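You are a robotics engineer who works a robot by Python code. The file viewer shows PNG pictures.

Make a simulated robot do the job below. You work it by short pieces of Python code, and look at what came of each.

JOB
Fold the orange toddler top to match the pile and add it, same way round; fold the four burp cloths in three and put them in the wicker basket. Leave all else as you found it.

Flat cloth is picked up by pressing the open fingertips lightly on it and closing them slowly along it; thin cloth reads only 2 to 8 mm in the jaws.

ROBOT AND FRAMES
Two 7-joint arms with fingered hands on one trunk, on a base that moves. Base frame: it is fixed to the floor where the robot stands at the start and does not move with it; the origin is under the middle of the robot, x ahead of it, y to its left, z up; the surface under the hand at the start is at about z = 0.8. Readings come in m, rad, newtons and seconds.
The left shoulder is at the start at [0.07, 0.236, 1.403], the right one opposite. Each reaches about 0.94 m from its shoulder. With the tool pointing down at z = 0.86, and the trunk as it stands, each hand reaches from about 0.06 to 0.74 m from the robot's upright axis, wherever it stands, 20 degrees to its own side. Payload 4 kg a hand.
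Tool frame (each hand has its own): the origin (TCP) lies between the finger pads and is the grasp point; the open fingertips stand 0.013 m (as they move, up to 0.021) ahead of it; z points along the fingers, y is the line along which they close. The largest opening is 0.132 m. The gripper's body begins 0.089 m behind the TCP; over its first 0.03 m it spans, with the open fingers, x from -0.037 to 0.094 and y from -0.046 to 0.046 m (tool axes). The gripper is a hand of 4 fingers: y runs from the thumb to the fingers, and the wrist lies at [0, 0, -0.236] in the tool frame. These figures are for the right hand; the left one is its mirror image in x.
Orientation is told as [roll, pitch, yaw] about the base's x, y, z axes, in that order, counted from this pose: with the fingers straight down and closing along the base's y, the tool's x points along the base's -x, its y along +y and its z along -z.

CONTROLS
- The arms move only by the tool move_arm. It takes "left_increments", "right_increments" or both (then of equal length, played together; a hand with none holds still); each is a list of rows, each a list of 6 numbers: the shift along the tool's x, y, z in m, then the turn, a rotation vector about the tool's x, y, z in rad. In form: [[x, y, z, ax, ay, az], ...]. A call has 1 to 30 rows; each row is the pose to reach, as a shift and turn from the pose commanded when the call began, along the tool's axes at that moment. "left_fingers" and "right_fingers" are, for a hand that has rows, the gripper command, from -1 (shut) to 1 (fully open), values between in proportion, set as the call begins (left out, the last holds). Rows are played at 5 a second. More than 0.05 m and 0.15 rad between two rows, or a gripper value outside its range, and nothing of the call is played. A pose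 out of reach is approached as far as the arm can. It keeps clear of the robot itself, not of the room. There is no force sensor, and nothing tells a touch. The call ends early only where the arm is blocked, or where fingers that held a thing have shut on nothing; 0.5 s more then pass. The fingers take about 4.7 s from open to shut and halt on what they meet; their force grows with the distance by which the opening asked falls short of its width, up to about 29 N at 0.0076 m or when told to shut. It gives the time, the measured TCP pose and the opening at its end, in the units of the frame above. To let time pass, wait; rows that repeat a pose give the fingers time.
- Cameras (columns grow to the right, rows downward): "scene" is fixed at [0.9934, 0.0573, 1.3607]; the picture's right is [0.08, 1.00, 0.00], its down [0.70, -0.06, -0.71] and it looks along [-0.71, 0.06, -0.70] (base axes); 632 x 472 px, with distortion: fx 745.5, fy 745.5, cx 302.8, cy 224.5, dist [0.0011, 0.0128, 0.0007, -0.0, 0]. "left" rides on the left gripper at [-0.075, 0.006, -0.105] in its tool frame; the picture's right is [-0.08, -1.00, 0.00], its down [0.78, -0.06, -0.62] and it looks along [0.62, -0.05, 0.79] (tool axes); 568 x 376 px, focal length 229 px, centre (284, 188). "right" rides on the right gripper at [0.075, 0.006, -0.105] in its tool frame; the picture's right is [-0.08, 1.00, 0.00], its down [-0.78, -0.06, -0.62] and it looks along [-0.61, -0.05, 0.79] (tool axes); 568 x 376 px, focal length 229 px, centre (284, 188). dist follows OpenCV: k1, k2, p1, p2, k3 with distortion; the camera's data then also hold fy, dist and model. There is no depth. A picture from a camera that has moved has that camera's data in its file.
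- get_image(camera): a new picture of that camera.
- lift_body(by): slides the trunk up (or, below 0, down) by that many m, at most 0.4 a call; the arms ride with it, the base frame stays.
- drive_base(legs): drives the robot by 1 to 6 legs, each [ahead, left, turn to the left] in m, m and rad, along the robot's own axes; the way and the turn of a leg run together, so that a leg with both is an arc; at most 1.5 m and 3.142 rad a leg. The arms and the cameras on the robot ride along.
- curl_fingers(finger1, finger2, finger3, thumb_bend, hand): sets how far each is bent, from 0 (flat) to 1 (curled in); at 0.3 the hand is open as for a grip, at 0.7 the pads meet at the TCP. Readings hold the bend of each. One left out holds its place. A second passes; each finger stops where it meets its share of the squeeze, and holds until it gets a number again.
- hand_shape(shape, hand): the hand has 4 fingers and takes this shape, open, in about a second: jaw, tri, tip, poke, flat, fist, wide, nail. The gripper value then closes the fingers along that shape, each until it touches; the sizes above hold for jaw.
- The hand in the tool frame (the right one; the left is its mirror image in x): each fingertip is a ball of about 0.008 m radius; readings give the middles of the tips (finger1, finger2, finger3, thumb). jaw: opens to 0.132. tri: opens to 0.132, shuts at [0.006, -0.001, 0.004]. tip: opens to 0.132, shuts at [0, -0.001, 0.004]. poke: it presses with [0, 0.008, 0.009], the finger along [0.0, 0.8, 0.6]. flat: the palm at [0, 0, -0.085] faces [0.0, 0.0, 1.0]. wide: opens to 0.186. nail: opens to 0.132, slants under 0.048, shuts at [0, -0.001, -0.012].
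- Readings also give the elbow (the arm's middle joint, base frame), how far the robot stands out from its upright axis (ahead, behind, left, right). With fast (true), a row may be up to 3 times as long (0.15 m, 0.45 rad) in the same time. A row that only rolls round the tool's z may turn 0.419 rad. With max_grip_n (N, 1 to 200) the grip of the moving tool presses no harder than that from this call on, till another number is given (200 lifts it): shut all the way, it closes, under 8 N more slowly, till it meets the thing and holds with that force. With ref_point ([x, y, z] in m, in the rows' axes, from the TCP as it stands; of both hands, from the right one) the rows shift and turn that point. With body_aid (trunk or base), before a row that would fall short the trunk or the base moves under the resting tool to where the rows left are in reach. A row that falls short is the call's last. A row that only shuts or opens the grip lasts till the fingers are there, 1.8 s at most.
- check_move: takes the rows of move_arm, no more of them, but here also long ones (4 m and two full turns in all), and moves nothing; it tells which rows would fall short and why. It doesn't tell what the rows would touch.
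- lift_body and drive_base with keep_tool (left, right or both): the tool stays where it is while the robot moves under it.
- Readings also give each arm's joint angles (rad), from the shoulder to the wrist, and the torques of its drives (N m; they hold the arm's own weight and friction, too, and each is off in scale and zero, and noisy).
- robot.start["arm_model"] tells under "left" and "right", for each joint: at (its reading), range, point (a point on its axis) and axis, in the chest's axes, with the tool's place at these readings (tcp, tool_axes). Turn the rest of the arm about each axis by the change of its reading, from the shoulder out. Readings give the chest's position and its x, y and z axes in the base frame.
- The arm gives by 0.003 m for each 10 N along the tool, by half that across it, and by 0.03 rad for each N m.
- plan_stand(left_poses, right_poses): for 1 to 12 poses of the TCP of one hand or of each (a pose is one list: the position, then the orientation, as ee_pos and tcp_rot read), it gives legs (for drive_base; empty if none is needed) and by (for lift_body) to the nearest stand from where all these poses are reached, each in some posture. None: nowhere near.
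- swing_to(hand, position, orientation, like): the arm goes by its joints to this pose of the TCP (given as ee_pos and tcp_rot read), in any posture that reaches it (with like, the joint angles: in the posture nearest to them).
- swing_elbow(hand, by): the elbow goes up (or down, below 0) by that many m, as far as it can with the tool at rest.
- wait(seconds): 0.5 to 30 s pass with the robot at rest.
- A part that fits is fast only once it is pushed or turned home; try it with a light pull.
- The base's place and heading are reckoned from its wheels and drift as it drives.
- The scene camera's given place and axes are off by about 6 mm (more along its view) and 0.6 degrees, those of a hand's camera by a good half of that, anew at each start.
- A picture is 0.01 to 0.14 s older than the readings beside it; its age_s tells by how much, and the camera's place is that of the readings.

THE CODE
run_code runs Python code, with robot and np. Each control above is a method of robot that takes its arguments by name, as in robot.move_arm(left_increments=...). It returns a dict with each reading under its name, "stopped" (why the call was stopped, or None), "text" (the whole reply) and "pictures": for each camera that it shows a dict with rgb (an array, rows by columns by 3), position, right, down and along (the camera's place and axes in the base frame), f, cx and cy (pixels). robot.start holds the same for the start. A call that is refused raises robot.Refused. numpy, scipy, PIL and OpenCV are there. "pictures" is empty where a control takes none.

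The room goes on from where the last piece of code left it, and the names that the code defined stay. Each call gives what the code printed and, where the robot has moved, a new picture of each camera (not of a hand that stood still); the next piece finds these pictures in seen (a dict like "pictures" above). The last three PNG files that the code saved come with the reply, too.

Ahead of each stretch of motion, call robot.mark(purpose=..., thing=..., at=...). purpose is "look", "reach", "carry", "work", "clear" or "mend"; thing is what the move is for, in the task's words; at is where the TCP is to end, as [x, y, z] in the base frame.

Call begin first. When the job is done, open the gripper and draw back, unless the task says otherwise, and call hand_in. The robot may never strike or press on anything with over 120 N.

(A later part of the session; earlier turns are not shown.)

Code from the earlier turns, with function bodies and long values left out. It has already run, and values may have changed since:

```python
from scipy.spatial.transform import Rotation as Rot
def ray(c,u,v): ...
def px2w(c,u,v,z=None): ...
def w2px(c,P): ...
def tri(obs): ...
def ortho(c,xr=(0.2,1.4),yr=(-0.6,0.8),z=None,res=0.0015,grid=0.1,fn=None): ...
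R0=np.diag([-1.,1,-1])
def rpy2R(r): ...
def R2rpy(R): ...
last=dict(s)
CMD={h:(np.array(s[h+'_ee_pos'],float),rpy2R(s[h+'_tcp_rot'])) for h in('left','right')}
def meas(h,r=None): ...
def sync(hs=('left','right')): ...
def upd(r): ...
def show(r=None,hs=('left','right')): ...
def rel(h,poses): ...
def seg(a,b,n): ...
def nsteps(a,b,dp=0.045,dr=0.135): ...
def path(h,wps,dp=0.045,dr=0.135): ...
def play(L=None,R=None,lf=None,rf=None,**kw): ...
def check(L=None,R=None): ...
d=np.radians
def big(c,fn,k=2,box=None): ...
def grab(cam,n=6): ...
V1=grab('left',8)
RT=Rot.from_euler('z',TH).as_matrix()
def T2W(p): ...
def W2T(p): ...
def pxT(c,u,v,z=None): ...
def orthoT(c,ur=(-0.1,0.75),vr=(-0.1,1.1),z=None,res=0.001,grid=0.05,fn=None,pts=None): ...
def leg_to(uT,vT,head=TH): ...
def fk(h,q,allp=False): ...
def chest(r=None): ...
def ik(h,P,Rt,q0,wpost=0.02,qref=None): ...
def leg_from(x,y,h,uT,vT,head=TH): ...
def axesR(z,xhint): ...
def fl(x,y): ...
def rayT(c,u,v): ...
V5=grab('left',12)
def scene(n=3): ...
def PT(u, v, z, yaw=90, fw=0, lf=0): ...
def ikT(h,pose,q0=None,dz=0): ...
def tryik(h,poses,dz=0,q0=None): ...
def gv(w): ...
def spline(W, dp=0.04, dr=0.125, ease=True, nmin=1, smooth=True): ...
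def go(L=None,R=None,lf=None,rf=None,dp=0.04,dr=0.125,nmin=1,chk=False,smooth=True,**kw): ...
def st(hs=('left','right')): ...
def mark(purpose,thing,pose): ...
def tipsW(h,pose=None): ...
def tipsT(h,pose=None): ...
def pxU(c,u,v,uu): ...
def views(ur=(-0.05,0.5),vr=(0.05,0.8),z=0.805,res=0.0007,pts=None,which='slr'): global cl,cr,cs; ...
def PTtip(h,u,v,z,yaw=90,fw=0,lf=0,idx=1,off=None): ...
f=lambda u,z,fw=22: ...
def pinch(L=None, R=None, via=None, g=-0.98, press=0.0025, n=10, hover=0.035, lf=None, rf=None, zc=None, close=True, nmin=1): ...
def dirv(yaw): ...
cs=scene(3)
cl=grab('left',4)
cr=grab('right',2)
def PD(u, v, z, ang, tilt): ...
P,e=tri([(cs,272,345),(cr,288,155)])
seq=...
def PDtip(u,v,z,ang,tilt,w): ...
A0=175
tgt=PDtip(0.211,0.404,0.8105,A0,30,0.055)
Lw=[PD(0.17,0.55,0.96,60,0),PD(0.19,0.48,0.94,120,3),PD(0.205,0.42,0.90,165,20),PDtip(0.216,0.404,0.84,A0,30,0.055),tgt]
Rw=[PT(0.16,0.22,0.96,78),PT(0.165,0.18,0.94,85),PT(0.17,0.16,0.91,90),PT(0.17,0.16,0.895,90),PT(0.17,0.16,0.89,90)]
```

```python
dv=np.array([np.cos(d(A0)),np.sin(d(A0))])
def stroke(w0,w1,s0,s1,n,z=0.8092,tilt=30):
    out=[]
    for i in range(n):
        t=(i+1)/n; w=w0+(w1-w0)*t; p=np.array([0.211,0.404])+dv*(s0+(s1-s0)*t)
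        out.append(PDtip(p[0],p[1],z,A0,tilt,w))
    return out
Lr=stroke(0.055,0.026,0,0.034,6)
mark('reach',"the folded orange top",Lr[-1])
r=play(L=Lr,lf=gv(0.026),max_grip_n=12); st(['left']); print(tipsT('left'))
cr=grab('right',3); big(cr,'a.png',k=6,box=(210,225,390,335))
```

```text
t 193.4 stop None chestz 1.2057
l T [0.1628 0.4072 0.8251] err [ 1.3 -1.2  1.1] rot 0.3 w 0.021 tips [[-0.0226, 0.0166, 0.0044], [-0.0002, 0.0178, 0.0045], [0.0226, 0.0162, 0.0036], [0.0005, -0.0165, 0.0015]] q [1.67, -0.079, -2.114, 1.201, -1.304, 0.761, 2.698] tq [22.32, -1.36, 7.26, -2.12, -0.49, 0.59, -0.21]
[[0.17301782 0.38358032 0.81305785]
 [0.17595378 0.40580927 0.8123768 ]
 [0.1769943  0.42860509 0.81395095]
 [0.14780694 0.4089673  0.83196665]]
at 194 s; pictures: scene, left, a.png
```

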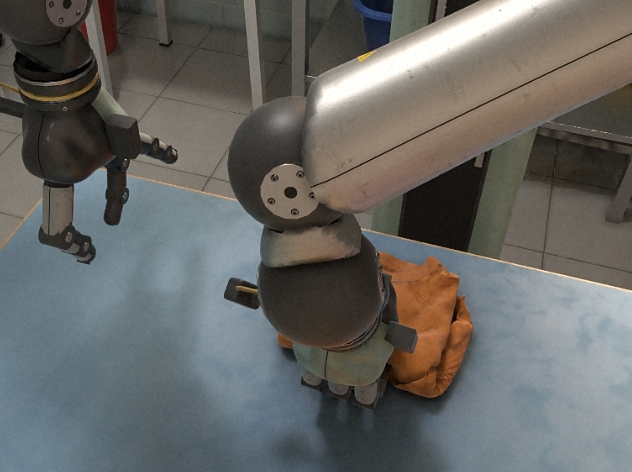

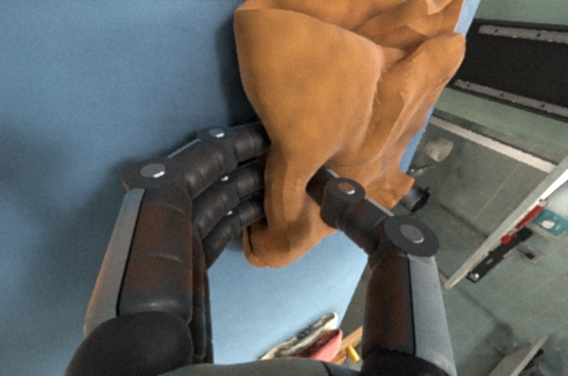

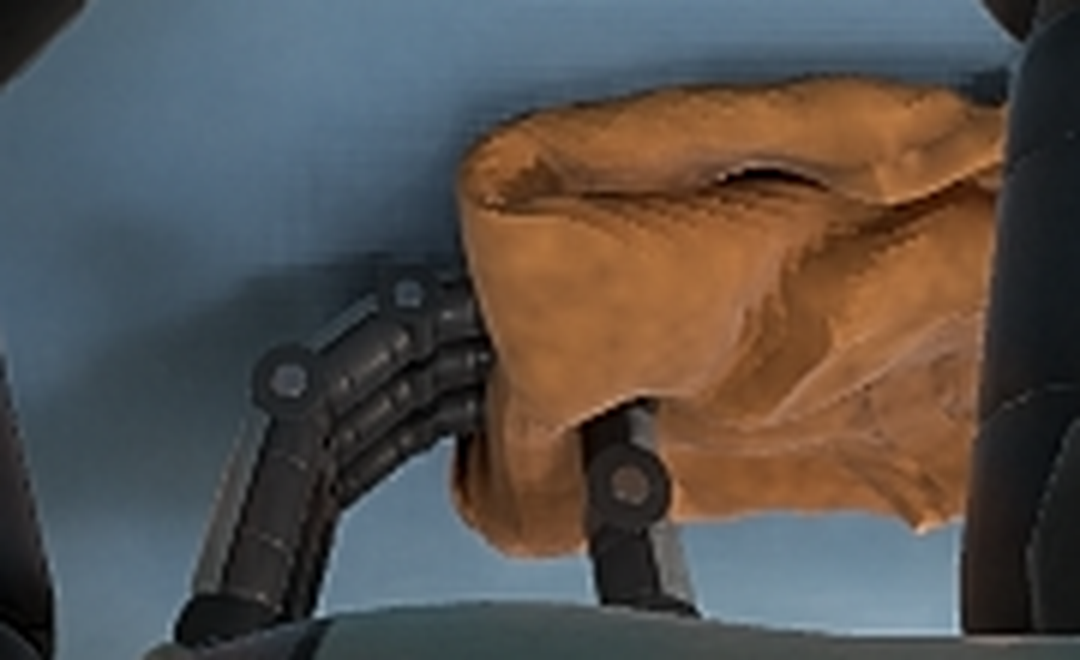

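```python
p,R=CMD['left']; pt=W2T(p)
pc=PD(pt[0]-0.003,pt[1],pt[2]-0.003,A0,30)
r=play(L=[pc]*4,lf=-1,max_grip_n=14); st(['left'])
Lw=[PD(pt[0]-0.008,pt[1]+0.001,0.86,A0,30),PD(0.135,0.412,0.93,A0-3,26),PD(0.13,0.43,0.995,A0-12,20)]
go(L=Lw,chk=True)
mark('carry',"the folded orange top",PD(0.07,0.855,0.87,6,40))
r=go(L=Lw,dp=[0.016,0.022,0.025]); st(['left'])
```

```text
t 194.9 stop None chestz 1.2057
l T [0.1595 0.4076 0.8224] err [ 1.  -0.7  1.4] rot 0.3 w 0.0148 tips [[-0.0238, 0.0135, 0.0035], [0.0005, 0.0149, 0.0053], [0.0237, 0.01, 0.0041], [0.0003, -0.0126, 0.0016]] q [1.663, -0.072, -2.108, 1.215, -1.3, 0.75, 2.707] tq [22.67, -1.46, 7.21, -1.61, -0.33, 0.45, -0.28]
6 rows every row is in reach
t 197.6 stop None chestz 1.2058
l T [0.13   0.4291 0.9959] err [-0.  -0.9  0.9] rot 0.2 w 0.0116 tips [[-0.0232, 0.0117, 0.0036], [0.0005, 0.0168, 0.0054], [0.0227, 0.0078, 0.0034], [-0.0003, -0.012, 0.0014]] q [2.117, 0.091, -1.979, 1.71, -1.267, 0.82, 2.815] tq [20.12, 1.24, 8.32, -4.43, -0.3, 0.54, -0.21]
at 198 s; pictures: scene, left
```

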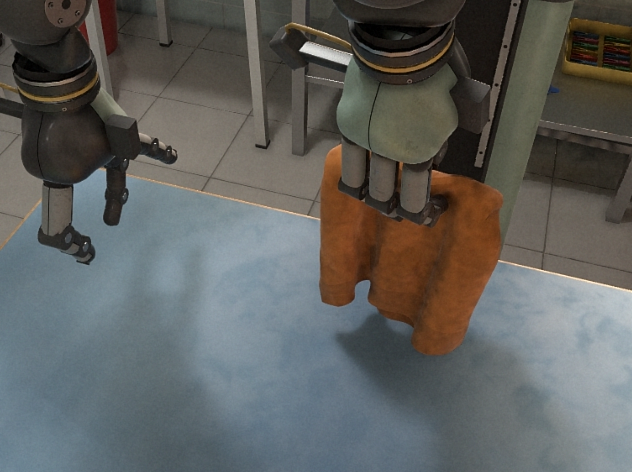

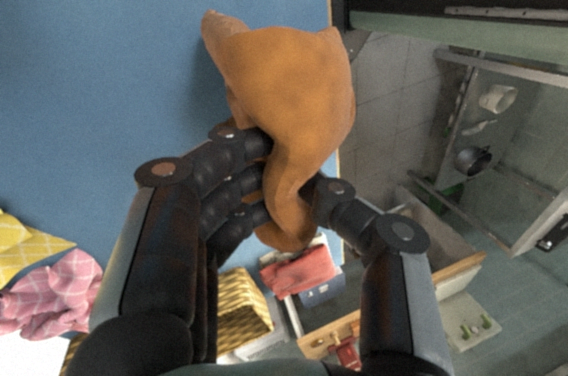

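```python
r=upd(robot.drive_base(legs=[[-0.10,-0.02,0]])); sync(); print(r['stopped'],W2T([*last['robot x, y, heading'][:2],0]),last['robot x, y, heading'][2])
Lw=[PD(0.07,0.55,1.02,110,10),PD(0.10,0.70,1.03,50,15),PD(0.125,0.85,1.02,6,32)]
Rw=[PT(0.08,0.26,0.92,90),PT(0.10,0.42,0.95,90),PT(0.12,0.58,0.95,90,0,10)]
go(L=Lw,R=Rw,chk=True,dr=0.11)
```

```text
None [-0.38006076  0.40066883  0.        ] -0.4
27 rows every row is in reach
at 202 s; pictures: scene, right, left
```

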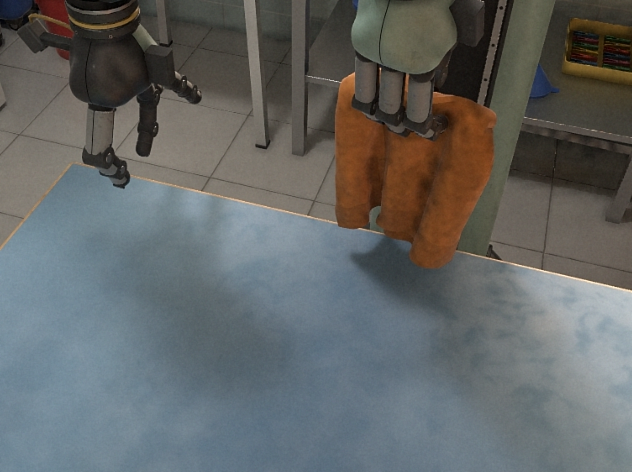

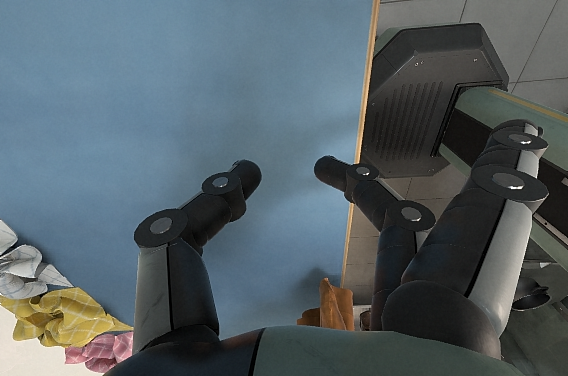

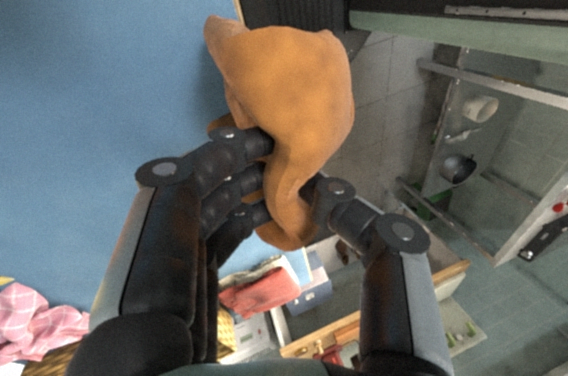

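```python
Rw=[PT(0.08,0.26,0.92,90),PT(0.10,0.42,0.95,90,0,10),PT(0.12,0.60,0.96,90,0,22)]
r=go(L=Lw,R=Rw,dr=0.11,dp=0.03); st()
cr=grab('right',3); cl=grab('left',4); big(cr,'a.png',k=5,box=(170,130,390,335))
```

```text
t 211.7 stop None chestz 1.2053
l T [0.1264 0.85   1.0197] err [ 1.4  0.  -0.3] rot 0.3 w 0.0078 tips [[-0.0229, 0.0106, 0.0047], [0.0002, 0.0143, 0.0059], [0.0236, 0.005, 0.0029], [0.0003, -0.0099, 0.002]] q [2.522, 1.527, -2.234, 2.171, -1.37, -0.19, -0.853] tq [10.24, -12.88, 10.96, -0.79, 0.96, -0.37, -0.23]
r T [0.1196 0.6004 0.96  ] err [-0.4  0.4  0. ] rot 0.1 w 0.0308 tips [[0.0233, 0.1028, -0.0121], [0.0001, 0.0228, 0.0047], [-0.0226, 0.1033, -0.0117], [-0.0004, -0.0244, 0.0042]] q [1.864, -0.047, -1.817, 1.447, -0.939, 0.326, 0.051] tq [18.8, 3.2, 9.02, -2.24, 0.7, -0.02, 0.11]
at 213 s; pictures: scene, right, left, a.png
```

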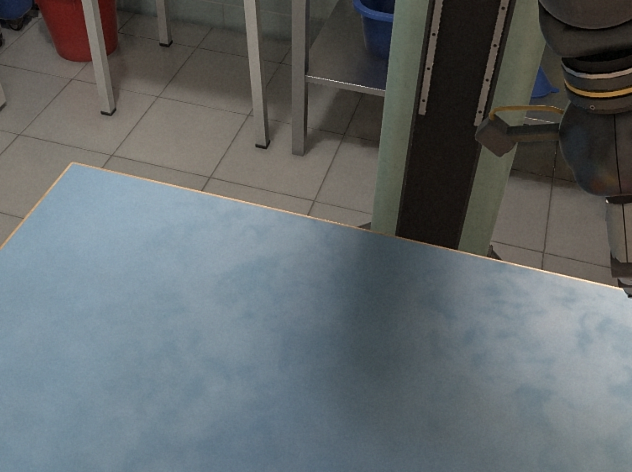

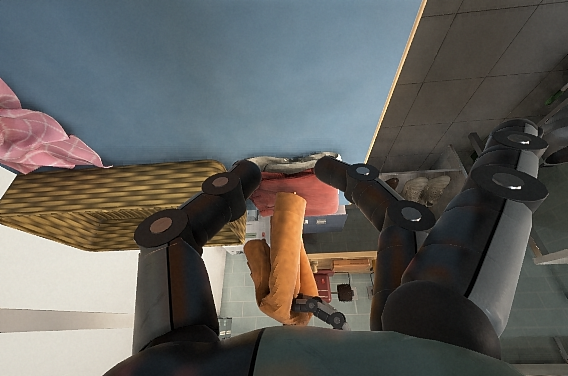

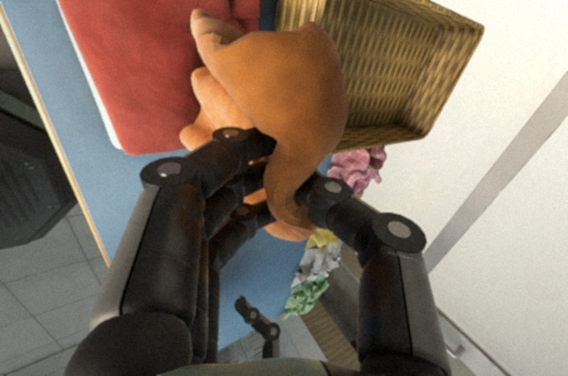

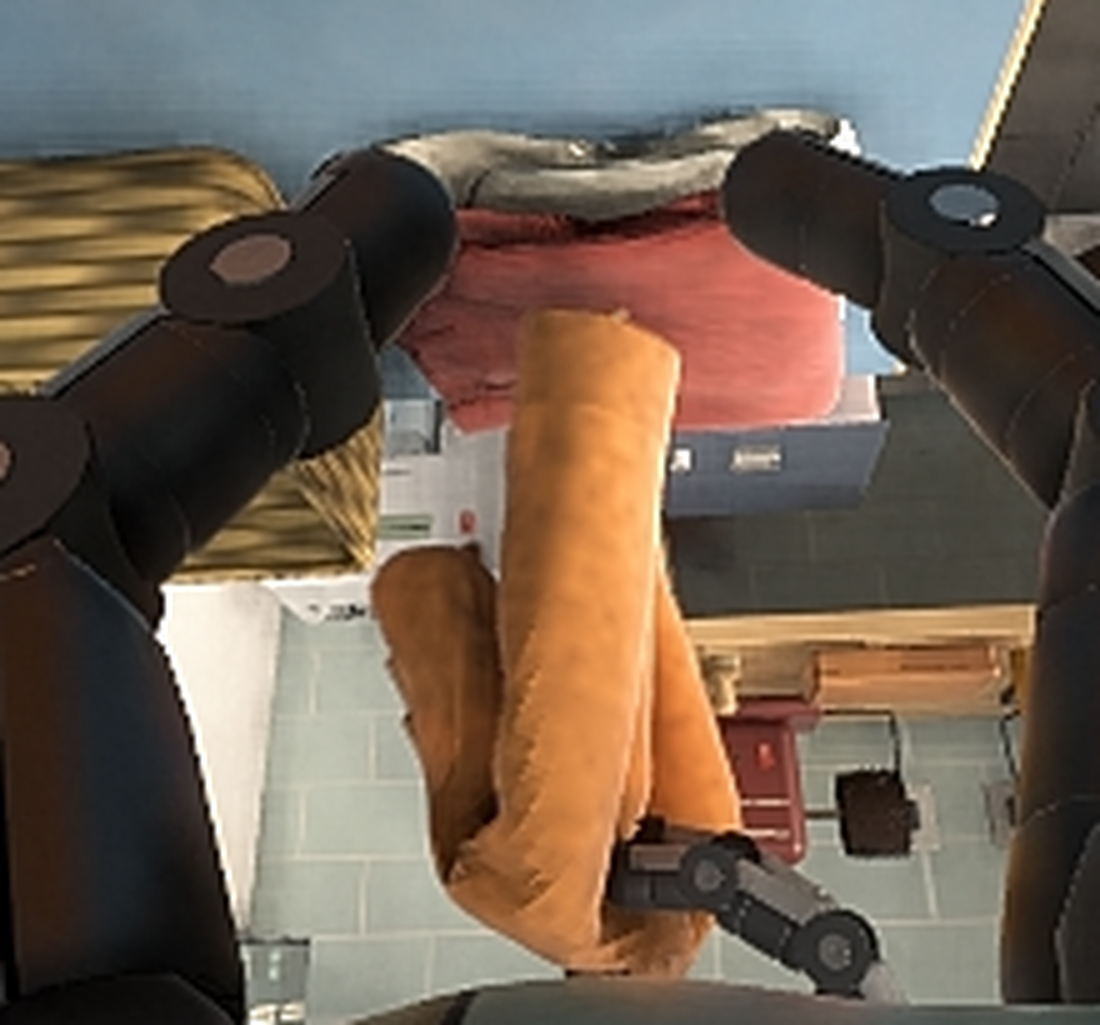

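```python
def pxV(c,u,v,vv):
    dd=rayT(c,u,v); p=W2T(c['position']); return p+dd*(vv-p[1])/dd[1]
Z=lambda x,y:(170+x/5,130+y/5)
for nm,p in dict(hem_a=(530,315),hem_b=(678,355),col=(420,550),col_b=(375,590),corner=(445,880),top=(600,965),redn=(838,410),redf=(460,432)).items():
    print(nm,[np.round(pxV(cr,*Z(*p),vv),3).tolist() for vv in (0.78,0.80,0.85,0.93)])
print(tipsT('left'))
orthoT(cl,(0.0,0.32),(0.70,1.02),0.842,0.0004,fn='b.png',grid=0.025)
orthoT(cr,(-0.02,0.32),(0.60,1.02),0.842,0.0005,fn='c.png',grid=0.025)
```

```text
hem_a [[0.141, 0.78, 0.871], [0.143, 0.8, 0.86], [0.148, 0.85, 0.833], [0.155, 0.93, 0.789]]
hem_b [[0.1, 0.78, 0.887], [0.099, 0.8, 0.877], [0.096, 0.85, 0.852], [0.092, 0.93, 0.813]]
col [[0.171, 0.78, 0.939], [0.175, 0.8, 0.933], [0.184, 0.85, 0.917], [0.2, 0.93, 0.892]]
col_b [[0.182, 0.78, 0.949], [0.187, 0.8, 0.943], [0.198, 0.85, 0.929], [0.217, 0.93, 0.907]]
corner [[0.162, 0.78, 1.015], [0.166, 0.8, 1.014], [0.174, 0.85, 1.012], [0.188, 0.93, 1.008]]
top [[0.128, 0.78, 1.033], [0.129, 0.8, 1.033], [0.131, 0.85, 1.034], [0.135, 0.93, 1.035]]
redn [[0.058, 0.78, 0.906], [0.055, 0.8, 0.898], [0.045, 0.85, 0.876], [0.029, 0.93, 0.842]]
redf [[0.161, 0.78, 0.906], [0.164, 0.8, 0.898], [0.172, 0.85, 0.877], [0.185, 0.93, 0.842]]
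[[0.11754497 0.87214809 1.01016605]
 [0.11747293 0.8489263  1.00708659]
 [0.12615121 0.82627752 1.01448729]
 [0.13578953 0.85067972 1.0232819 ]]
at 213 s; pictures: b.png, c.png
```

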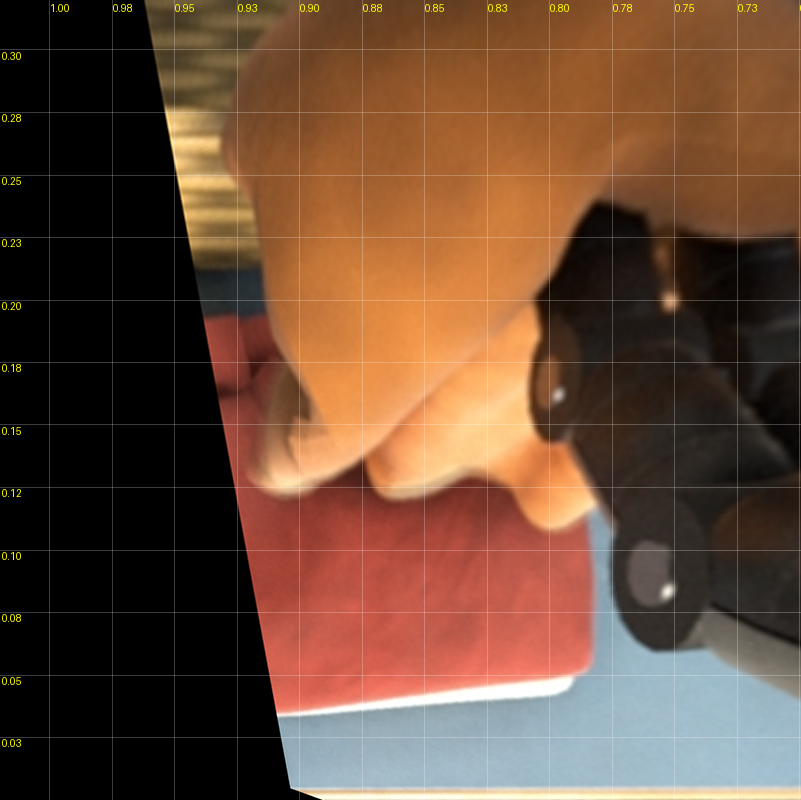

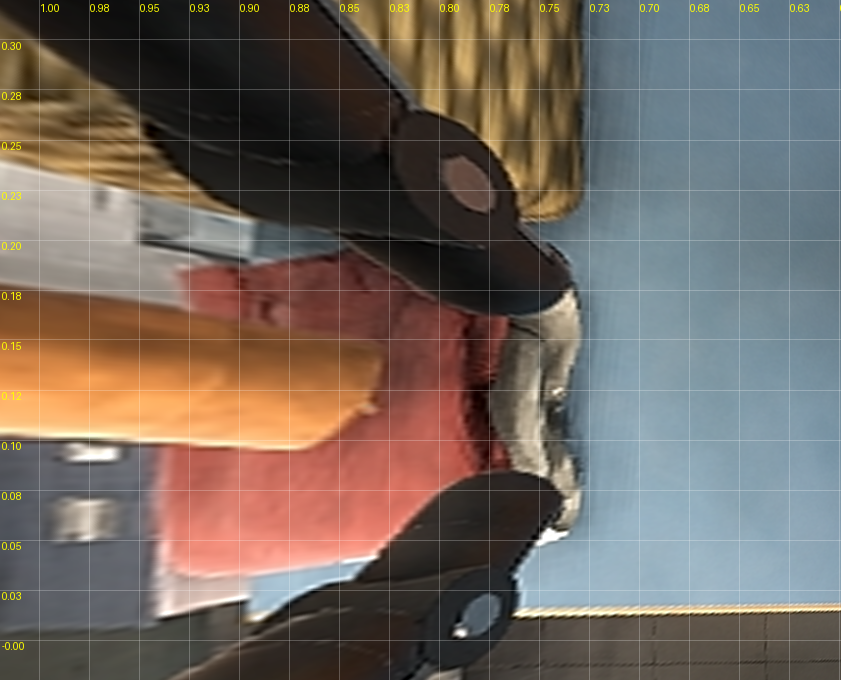

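```python
for nm,o in dict(rim_nr=[(V5,326,113),(V1,265,148)],rim_nl=[(V5,122,100),(V1,206,127)]).items():
    P,e=tri(o); print(nm,np.round(W2T(P),3),e)
print(np.round(pxV(cr,245,245,0.79),3),np.round(pxV(cr,245,245,0.96),3))
AA=7
def onp(u,z,t): return PD(u,0.857+(u-0.05)*np.tan(d(AA)),z,AA,t)
Lw=[onp(0.165,1.018,34),onp(0.174,1.0,36),onp(0.15,0.985,38),onp(0.11,0.962,40),onp(0.078,0.93,42),onp(0.061,0.898,44),onp(0.057,0.872,45)]
go(L=Lw+[onp(0.01,0.872,45),onp(0.0,0.95,25)],chk=True,dp=0.018)
```

```text
rim_nr [0.239 0.772 0.883] [array([ 2.4, -0.8]), array([-0.8,  0.1])]
rim_nl [0.24  0.963 0.892] [array([10. , -0.3]), array([-2.4, -1.8])]
[0.184 0.79  0.942] [0.225 0.96  0.892]
22 rows every row is in reach
at 215 s; pictures: scene
```

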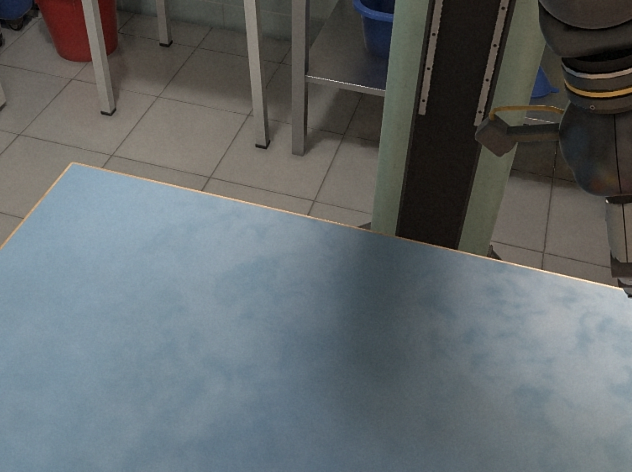

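```python
mark('carry',"the folded orange top",Lw[-1])
r=go(L=Lw[:4],dp=0.016); st(['left'])
cr=grab('right',3); big(cr,'a.png',k=5,box=(170,130,390,335))
```

```text
t 217.1 stop None chestz 1.2081
l T [0.1106 0.8642 0.962 ] err [ 0.6 -0.2  0. ] rot 0.2 w 0.0077 tips [[-0.0229, 0.0106, 0.0047], [-0.0004, 0.0138, 0.0066], [0.0236, 0.005, 0.0029], [0.0, -0.0112, 0.0017]] q [2.258, 1.775, -2.149, 2.272, -1.134, -0.44, -1.051] tq [6.6, -11.37, 10.16, 1.4, 1.43, -0.29, -0.28]
at 217 s; pictures: scene, left, a.png
```

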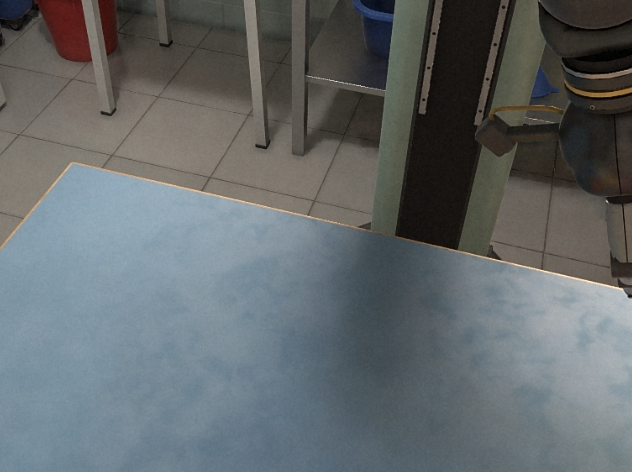

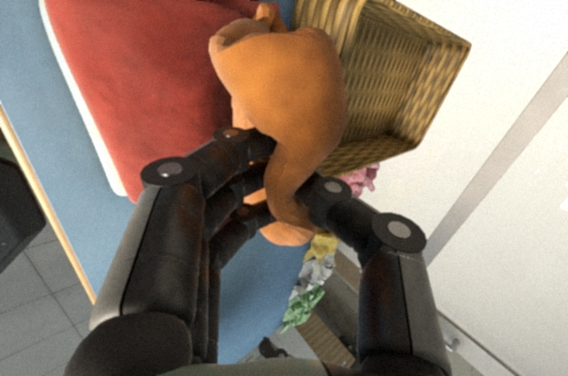

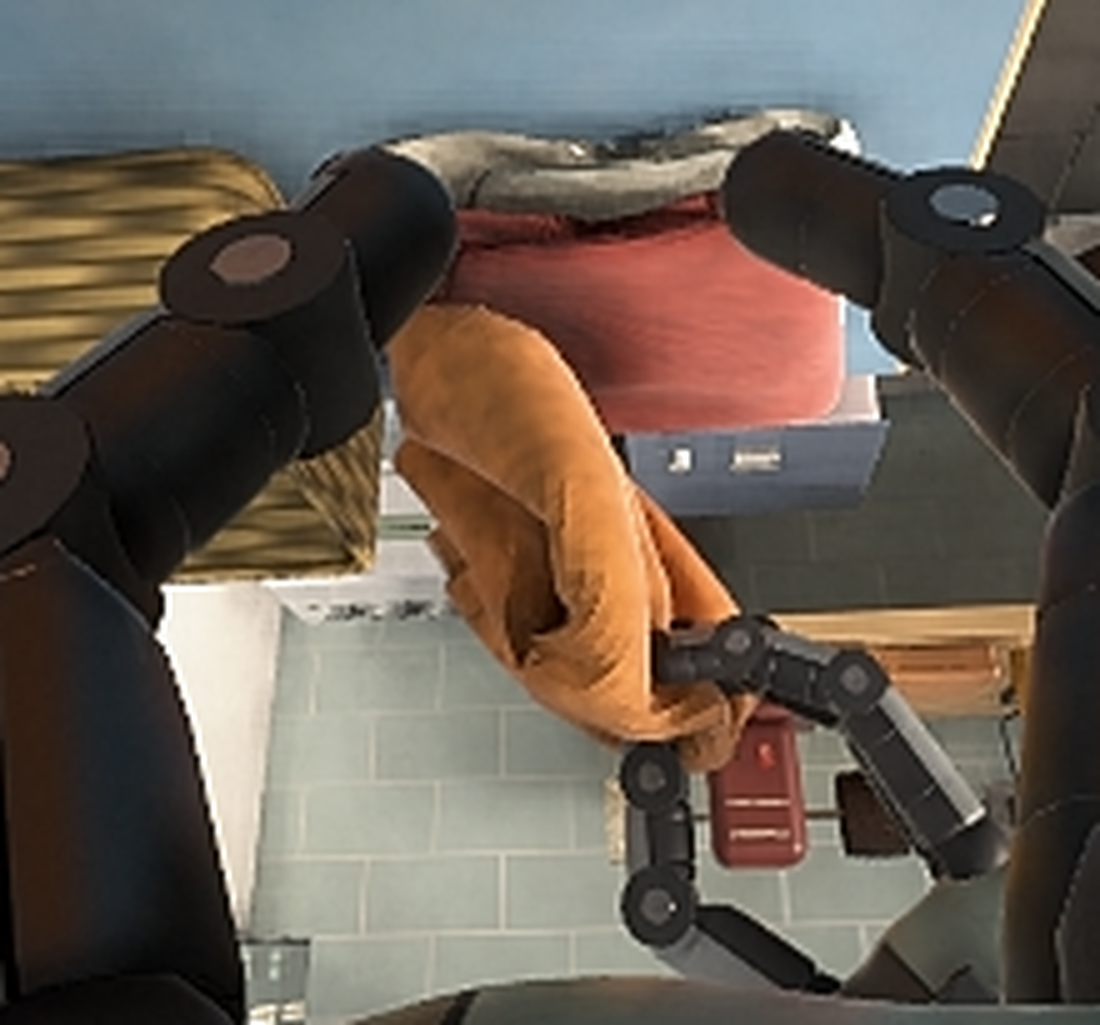

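```python
r=go(L=Lw[4:],dp=0.014); st(['left'])
cr=grab('right',3); big(cr,'a.png',k=5,box=(170,130,390,335))
```

```text
t 220.4 stop None chestz 1.206
l T [0.0571 0.858  0.871 ] err [ 0.1  0.1 -1. ] rot 0.1 w 0.0077 tips [[-0.0229, 0.0106, 0.0047], [-0.0004, 0.0138, 0.0066], [0.0236, 0.005, 0.0029], [0.0, -0.0112, 0.0017]] q [2.075, 2.077, -2.347, 2.351, -0.635, -0.614, -1.538] tq [0.68, -7.88, 9.23, 5.77, 1.3, 0.08, -0.19]
at 221 s; pictures: scene, left, a.png
```

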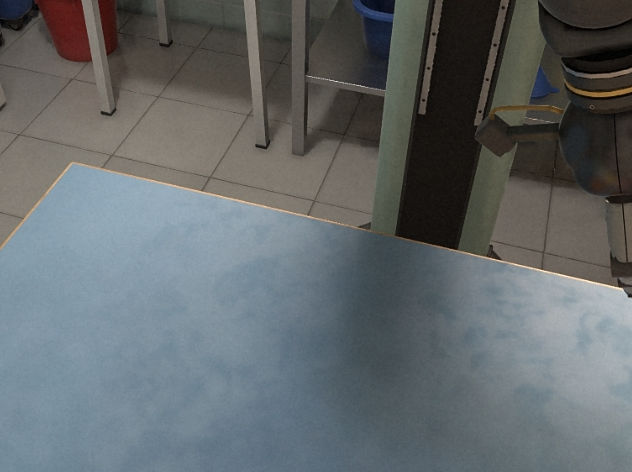

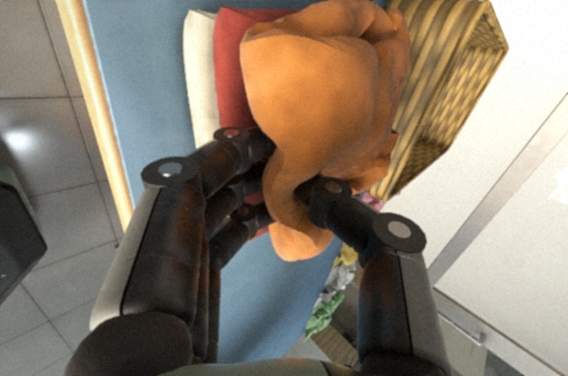

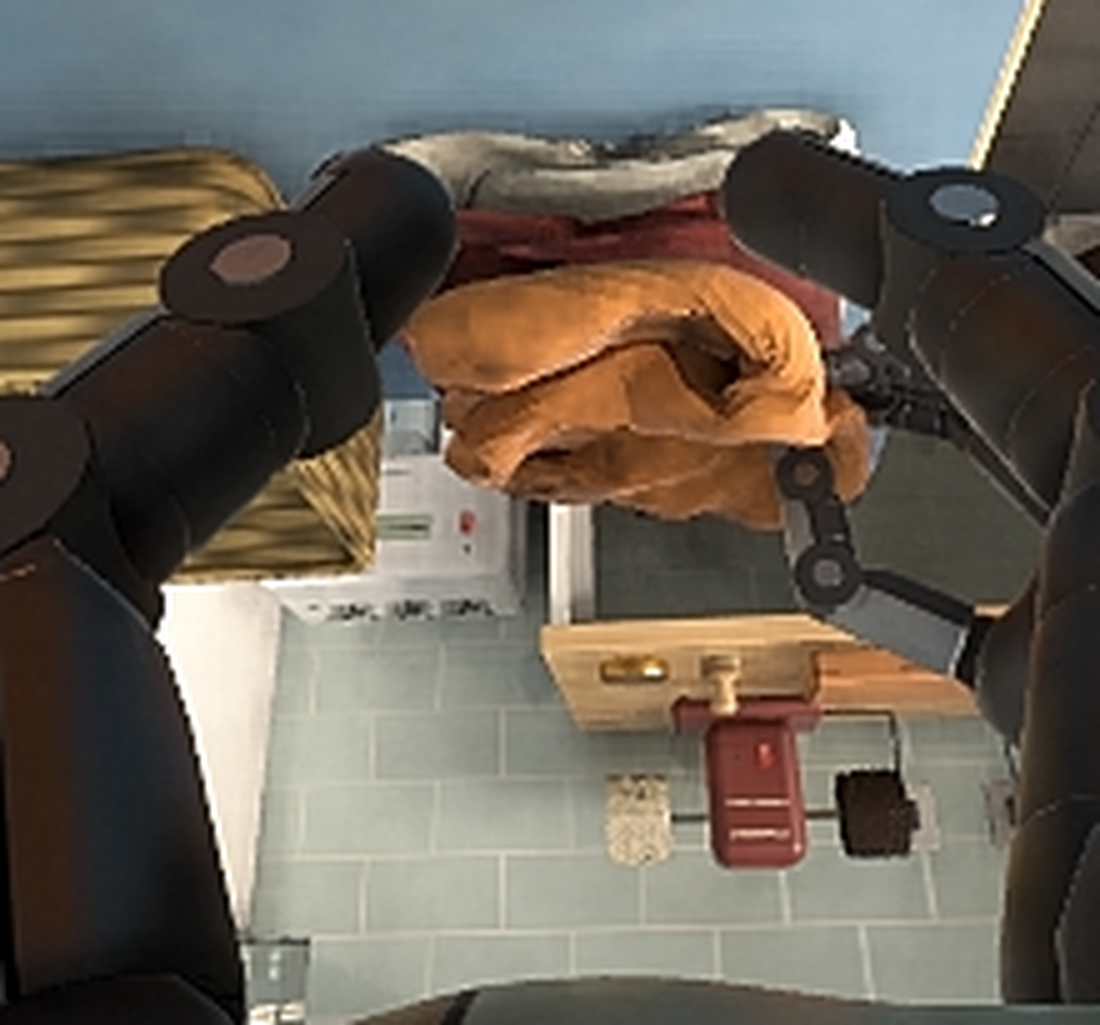

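```python
mark('clear',"the folded orange top",PT(0.14,0.88,1.03))
Lr=[onp(0.057-0.004*i,0.872+0.0022*i,45-i*0.7) for i in range(1,9)]
r=play(L=Lr,lf=gv(0.055),max_grip_n=200)
Lw=[onp(0.005,0.905,35),PD(0.05,0.87,0.99,3,15),PD(0.125,0.885,1.02,0,0)]
go(L=Lw,chk=True)
r=go(L=Lw,dp=[0.015,0.03,0.04]); st()
cr=grab('right',3); big(cr,'a.png',k=5,box=(170,130,390,335))
cl=grab('left',8); orthoT(cl,(-0.02,0.30),(0.70,1.02),0.865,0.0004,fn='b.png',grid=0.025)
```

```text
7 rows every row is in reach
t 226.8 stop None chestz 1.2049
l T [0.126  0.8853 1.0195] err [ 1.   0.3 -0.5] rot 0.3 w 0.0553 tips [[-0.0233, 0.0364, 0.0051], [-0.0008, 0.0359, 0.006], [0.0234, 0.0347, 0.0048], [0.0008, -0.0379, 0.0038]] q [-0.524, 2.281, 0.318, 1.632, -1.197, 0.579, -1.086] tq [16.49, 9.0, 8.56, -4.84, 0.11, -0.03, -0.19]
r T [0.1193 0.6011 0.9605] err [-0.7  1.1  0.5] rot 0.1 w 0.0308 tips [[0.0233, 0.1028, -0.0121], [0.0001, 0.0228, 0.0047], [-0.0226, 0.1033, -0.0117], [-0.0004, -0.0244, 0.0042]] q [1.874, -0.051, -1.826, 1.452, -0.929, 0.332, 0.061] tq [19.4, 3.2, 9.14, -2.06, 0.62, -0.09, 0.09]
at 227 s; pictures: scene, left, a.png, b.png
```

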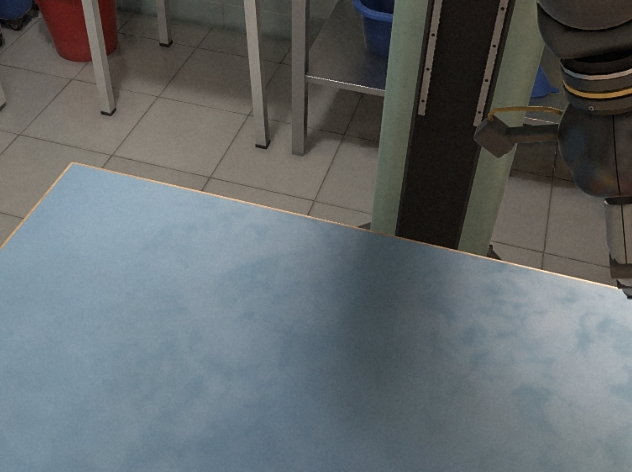

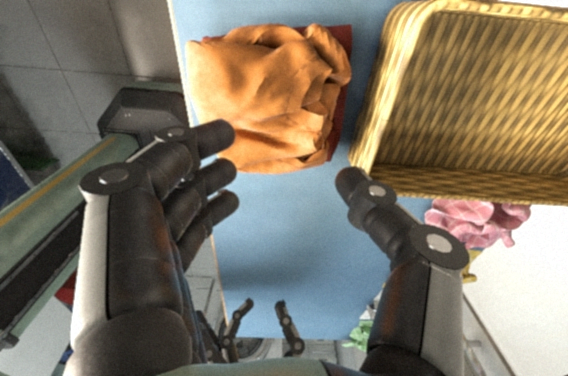

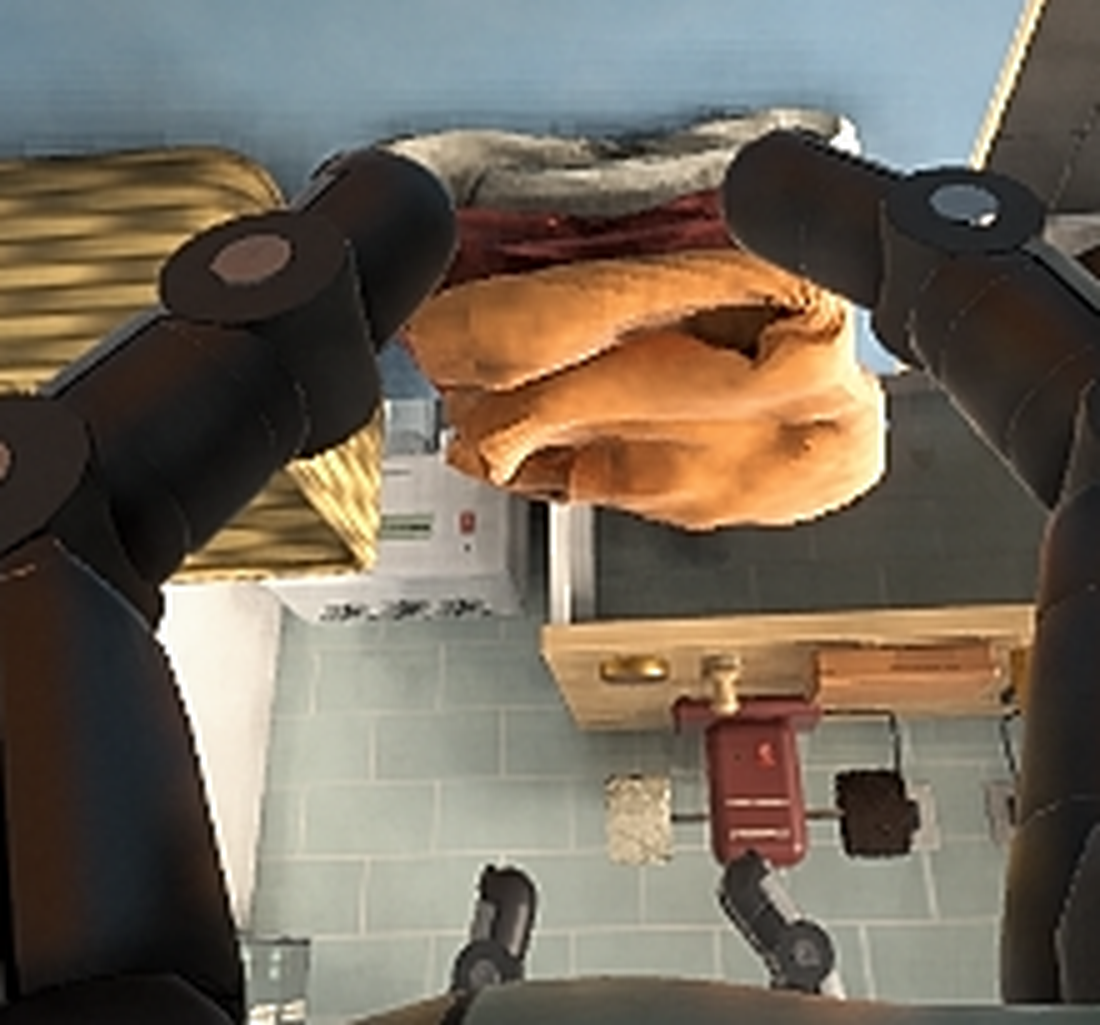

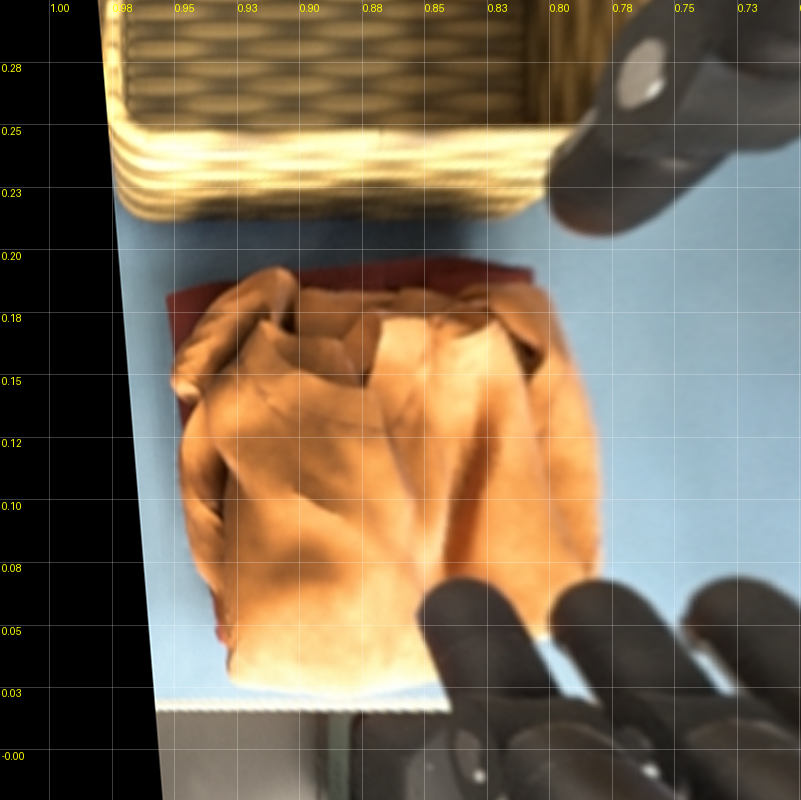

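```python
cl=grab('left',10); cr=grab('right',5)
big(cl,'a.png',k=6,box=(175,10,365,185))
for nm,p in dict(top=(720,530),ridge=(560,440),rightedge=(600,265),rightedge2=(600,350),corner=(835,340),leftcorner=(885,450),red=(600,225)).items():
    print(nm,[np.round(pxV(cr,*Z(*p),vv),3).tolist() for vv in (0.785,0.81,0.84,0.88,0.92)])
```

```text
top [[0.093, 0.785, 0.937], [0.091, 0.81, 0.929], [0.089, 0.84, 0.919], [0.086, 0.88, 0.906], [0.083, 0.92, 0.894]]
ridge [[0.134, 0.785, 0.909], [0.135, 0.81, 0.899], [0.137, 0.84, 0.886], [0.14, 0.88, 0.87], [0.143, 0.92, 0.853]]
rightedge [[0.12, 0.785, 0.854], [0.121, 0.81, 0.839], [0.122, 0.84, 0.821], [0.122, 0.88, 0.797], [0.123, 0.92, 0.773]]
rightedge2 [[0.122, 0.785, 0.882], [0.122, 0.81, 0.87], [0.123, 0.84, 0.854], [0.124, 0.88, 0.834], [0.125, 0.92, 0.814]]
corner [[0.055, 0.785, 0.884], [0.05, 0.81, 0.871], [0.044, 0.84, 0.856], [0.036, 0.88, 0.836], [0.028, 0.92, 0.816]]
leftcorner [[0.047, 0.785, 0.917], [0.041, 0.81, 0.908], [0.034, 0.84, 0.896], [0.025, 0.88, 0.881], [0.016, 0.92, 0.865]]
red [[0.12, 0.785, 0.84], [0.12, 0.81, 0.824], [0.121, 0.84, 0.804], [0.122, 0.88, 0.778], [0.122, 0.92, 0.752]]
at 227 s; pictures: a.png
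```

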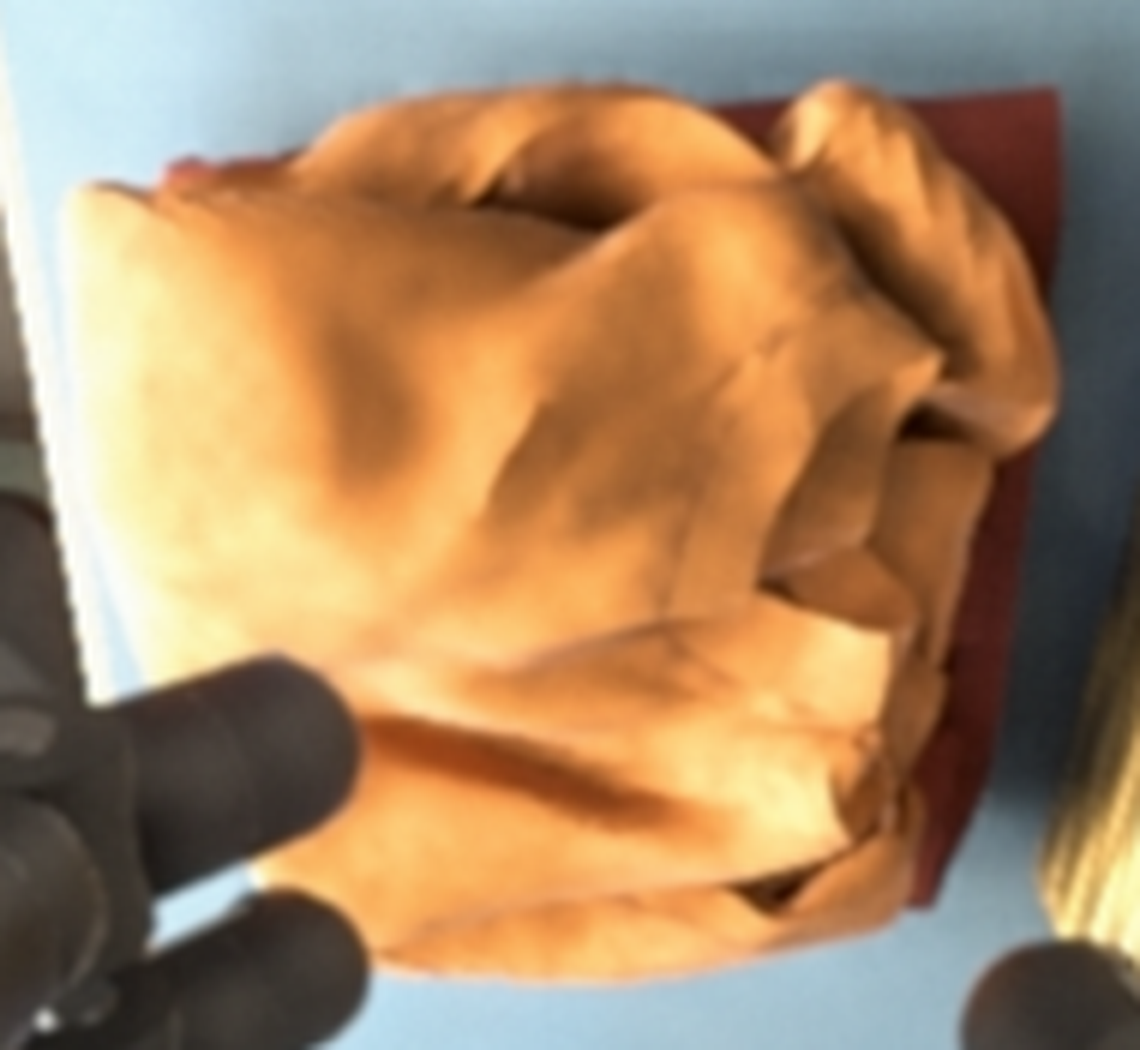

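```python
print(W2T(last['left_elbow']))
Lw=[PT(0.115,0.865,0.97,150),PT(0.105,0.852,0.925,187),PT(0.105,0.852,0.882,187)]
go(L=Lw,chk=True)
mark('work',"the folded orange top: smooth it",Lw[-1])
r=go(L=Lw,lf=gv(0.04),dp=[0.04,0.03,0.015],dr=0.14); st(['left'])
cr=grab('right',3); big(cr,'a.png',k=5,box=(170,130,390,335))
```

```text
[-0.16769598  0.8934971   1.3932    ]
16 rows every row is in reach
t 230.5 stop None chestz 1.2056
l T [0.1052 0.8516 0.8811] err [ 0.2 -0.4 -0.9] rot 0.4 w 0.04 tips [[-0.024, 0.0278, 0.0053], [-0.0002, 0.0272, 0.0056], [0.0223, 0.0286, 0.0053], [0.0002, -0.0288, 0.0028]] q [-0.859, 2.1, 0.527, 1.775, -1.112, 0.248, 0.731] tq [15.64, 6.53, 9.15, -2.64, 0.19, -0.03, -0.24]
at 231 s; pictures: scene, left, a.png
```

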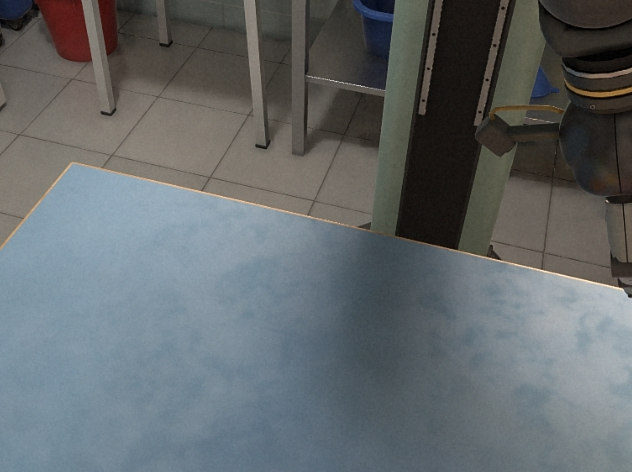

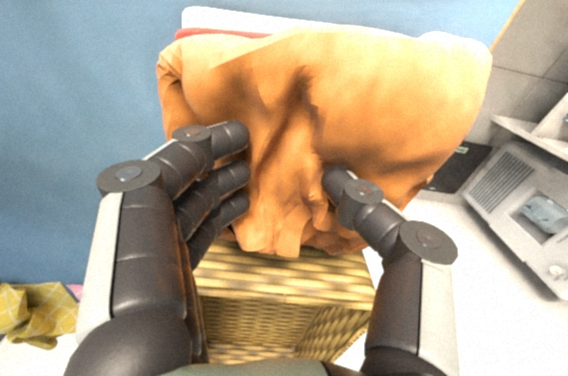

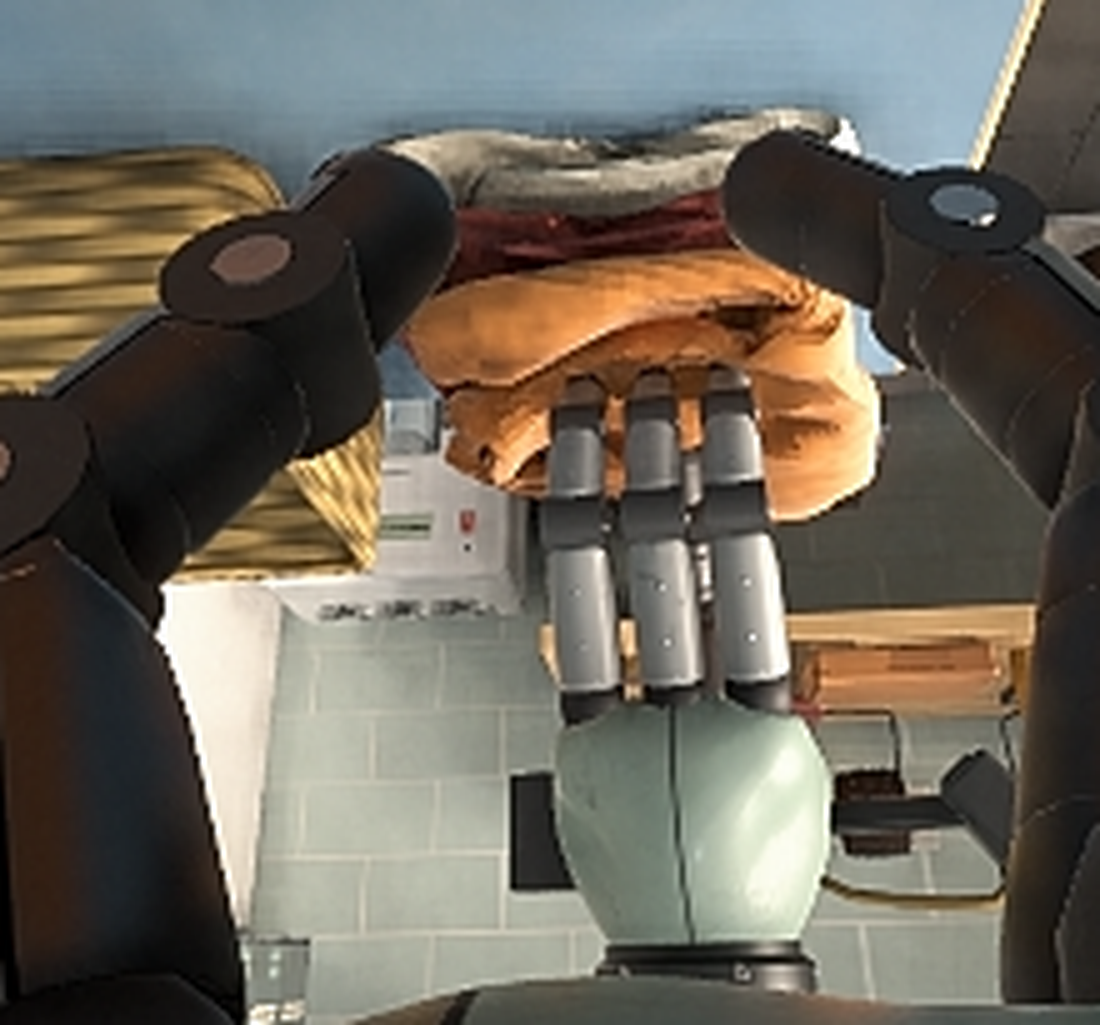

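```python
Lr=[PT(0.105,0.852+0.0005*i,0.881-0.0011*i,187) for i in range(1,10)]
r=play(L=Lr,lf=gv(0.088)); st(['left'])
r=go(L=[PT(0.105,0.857,0.92,187),PT(0.135,0.865,1.0,187)],dp=[0.018,0.035])
cr=grab('right',3); big(cr,'a.png',k=5,box=(170,130,390,335))
cl=grab('left',8); orthoT(cl,(-0.02,0.30),(0.70,1.02),0.87,0.0004,fn='b.png',grid=0.025)
```

```text
t 233.7 stop None chestz 1.2056
l T [0.1055 0.8568 0.8707] err [ 0.5  0.3 -0.4] rot 0.4 w 0.0722 tips [[-0.0237, 0.0463, 0.0049], [0.0001, 0.045, 0.0055], [0.0227, 0.0449, 0.0048], [0.0002, -0.0433, 0.004]] q [-0.881, 2.098, 0.518, 1.759, -1.089, 0.241, 0.717] tq [15.7, 6.89, 8.92, -2.33, 0.05, 0.15, -0.16]
at 236 s; pictures: scene, left, a.png, b.png
```

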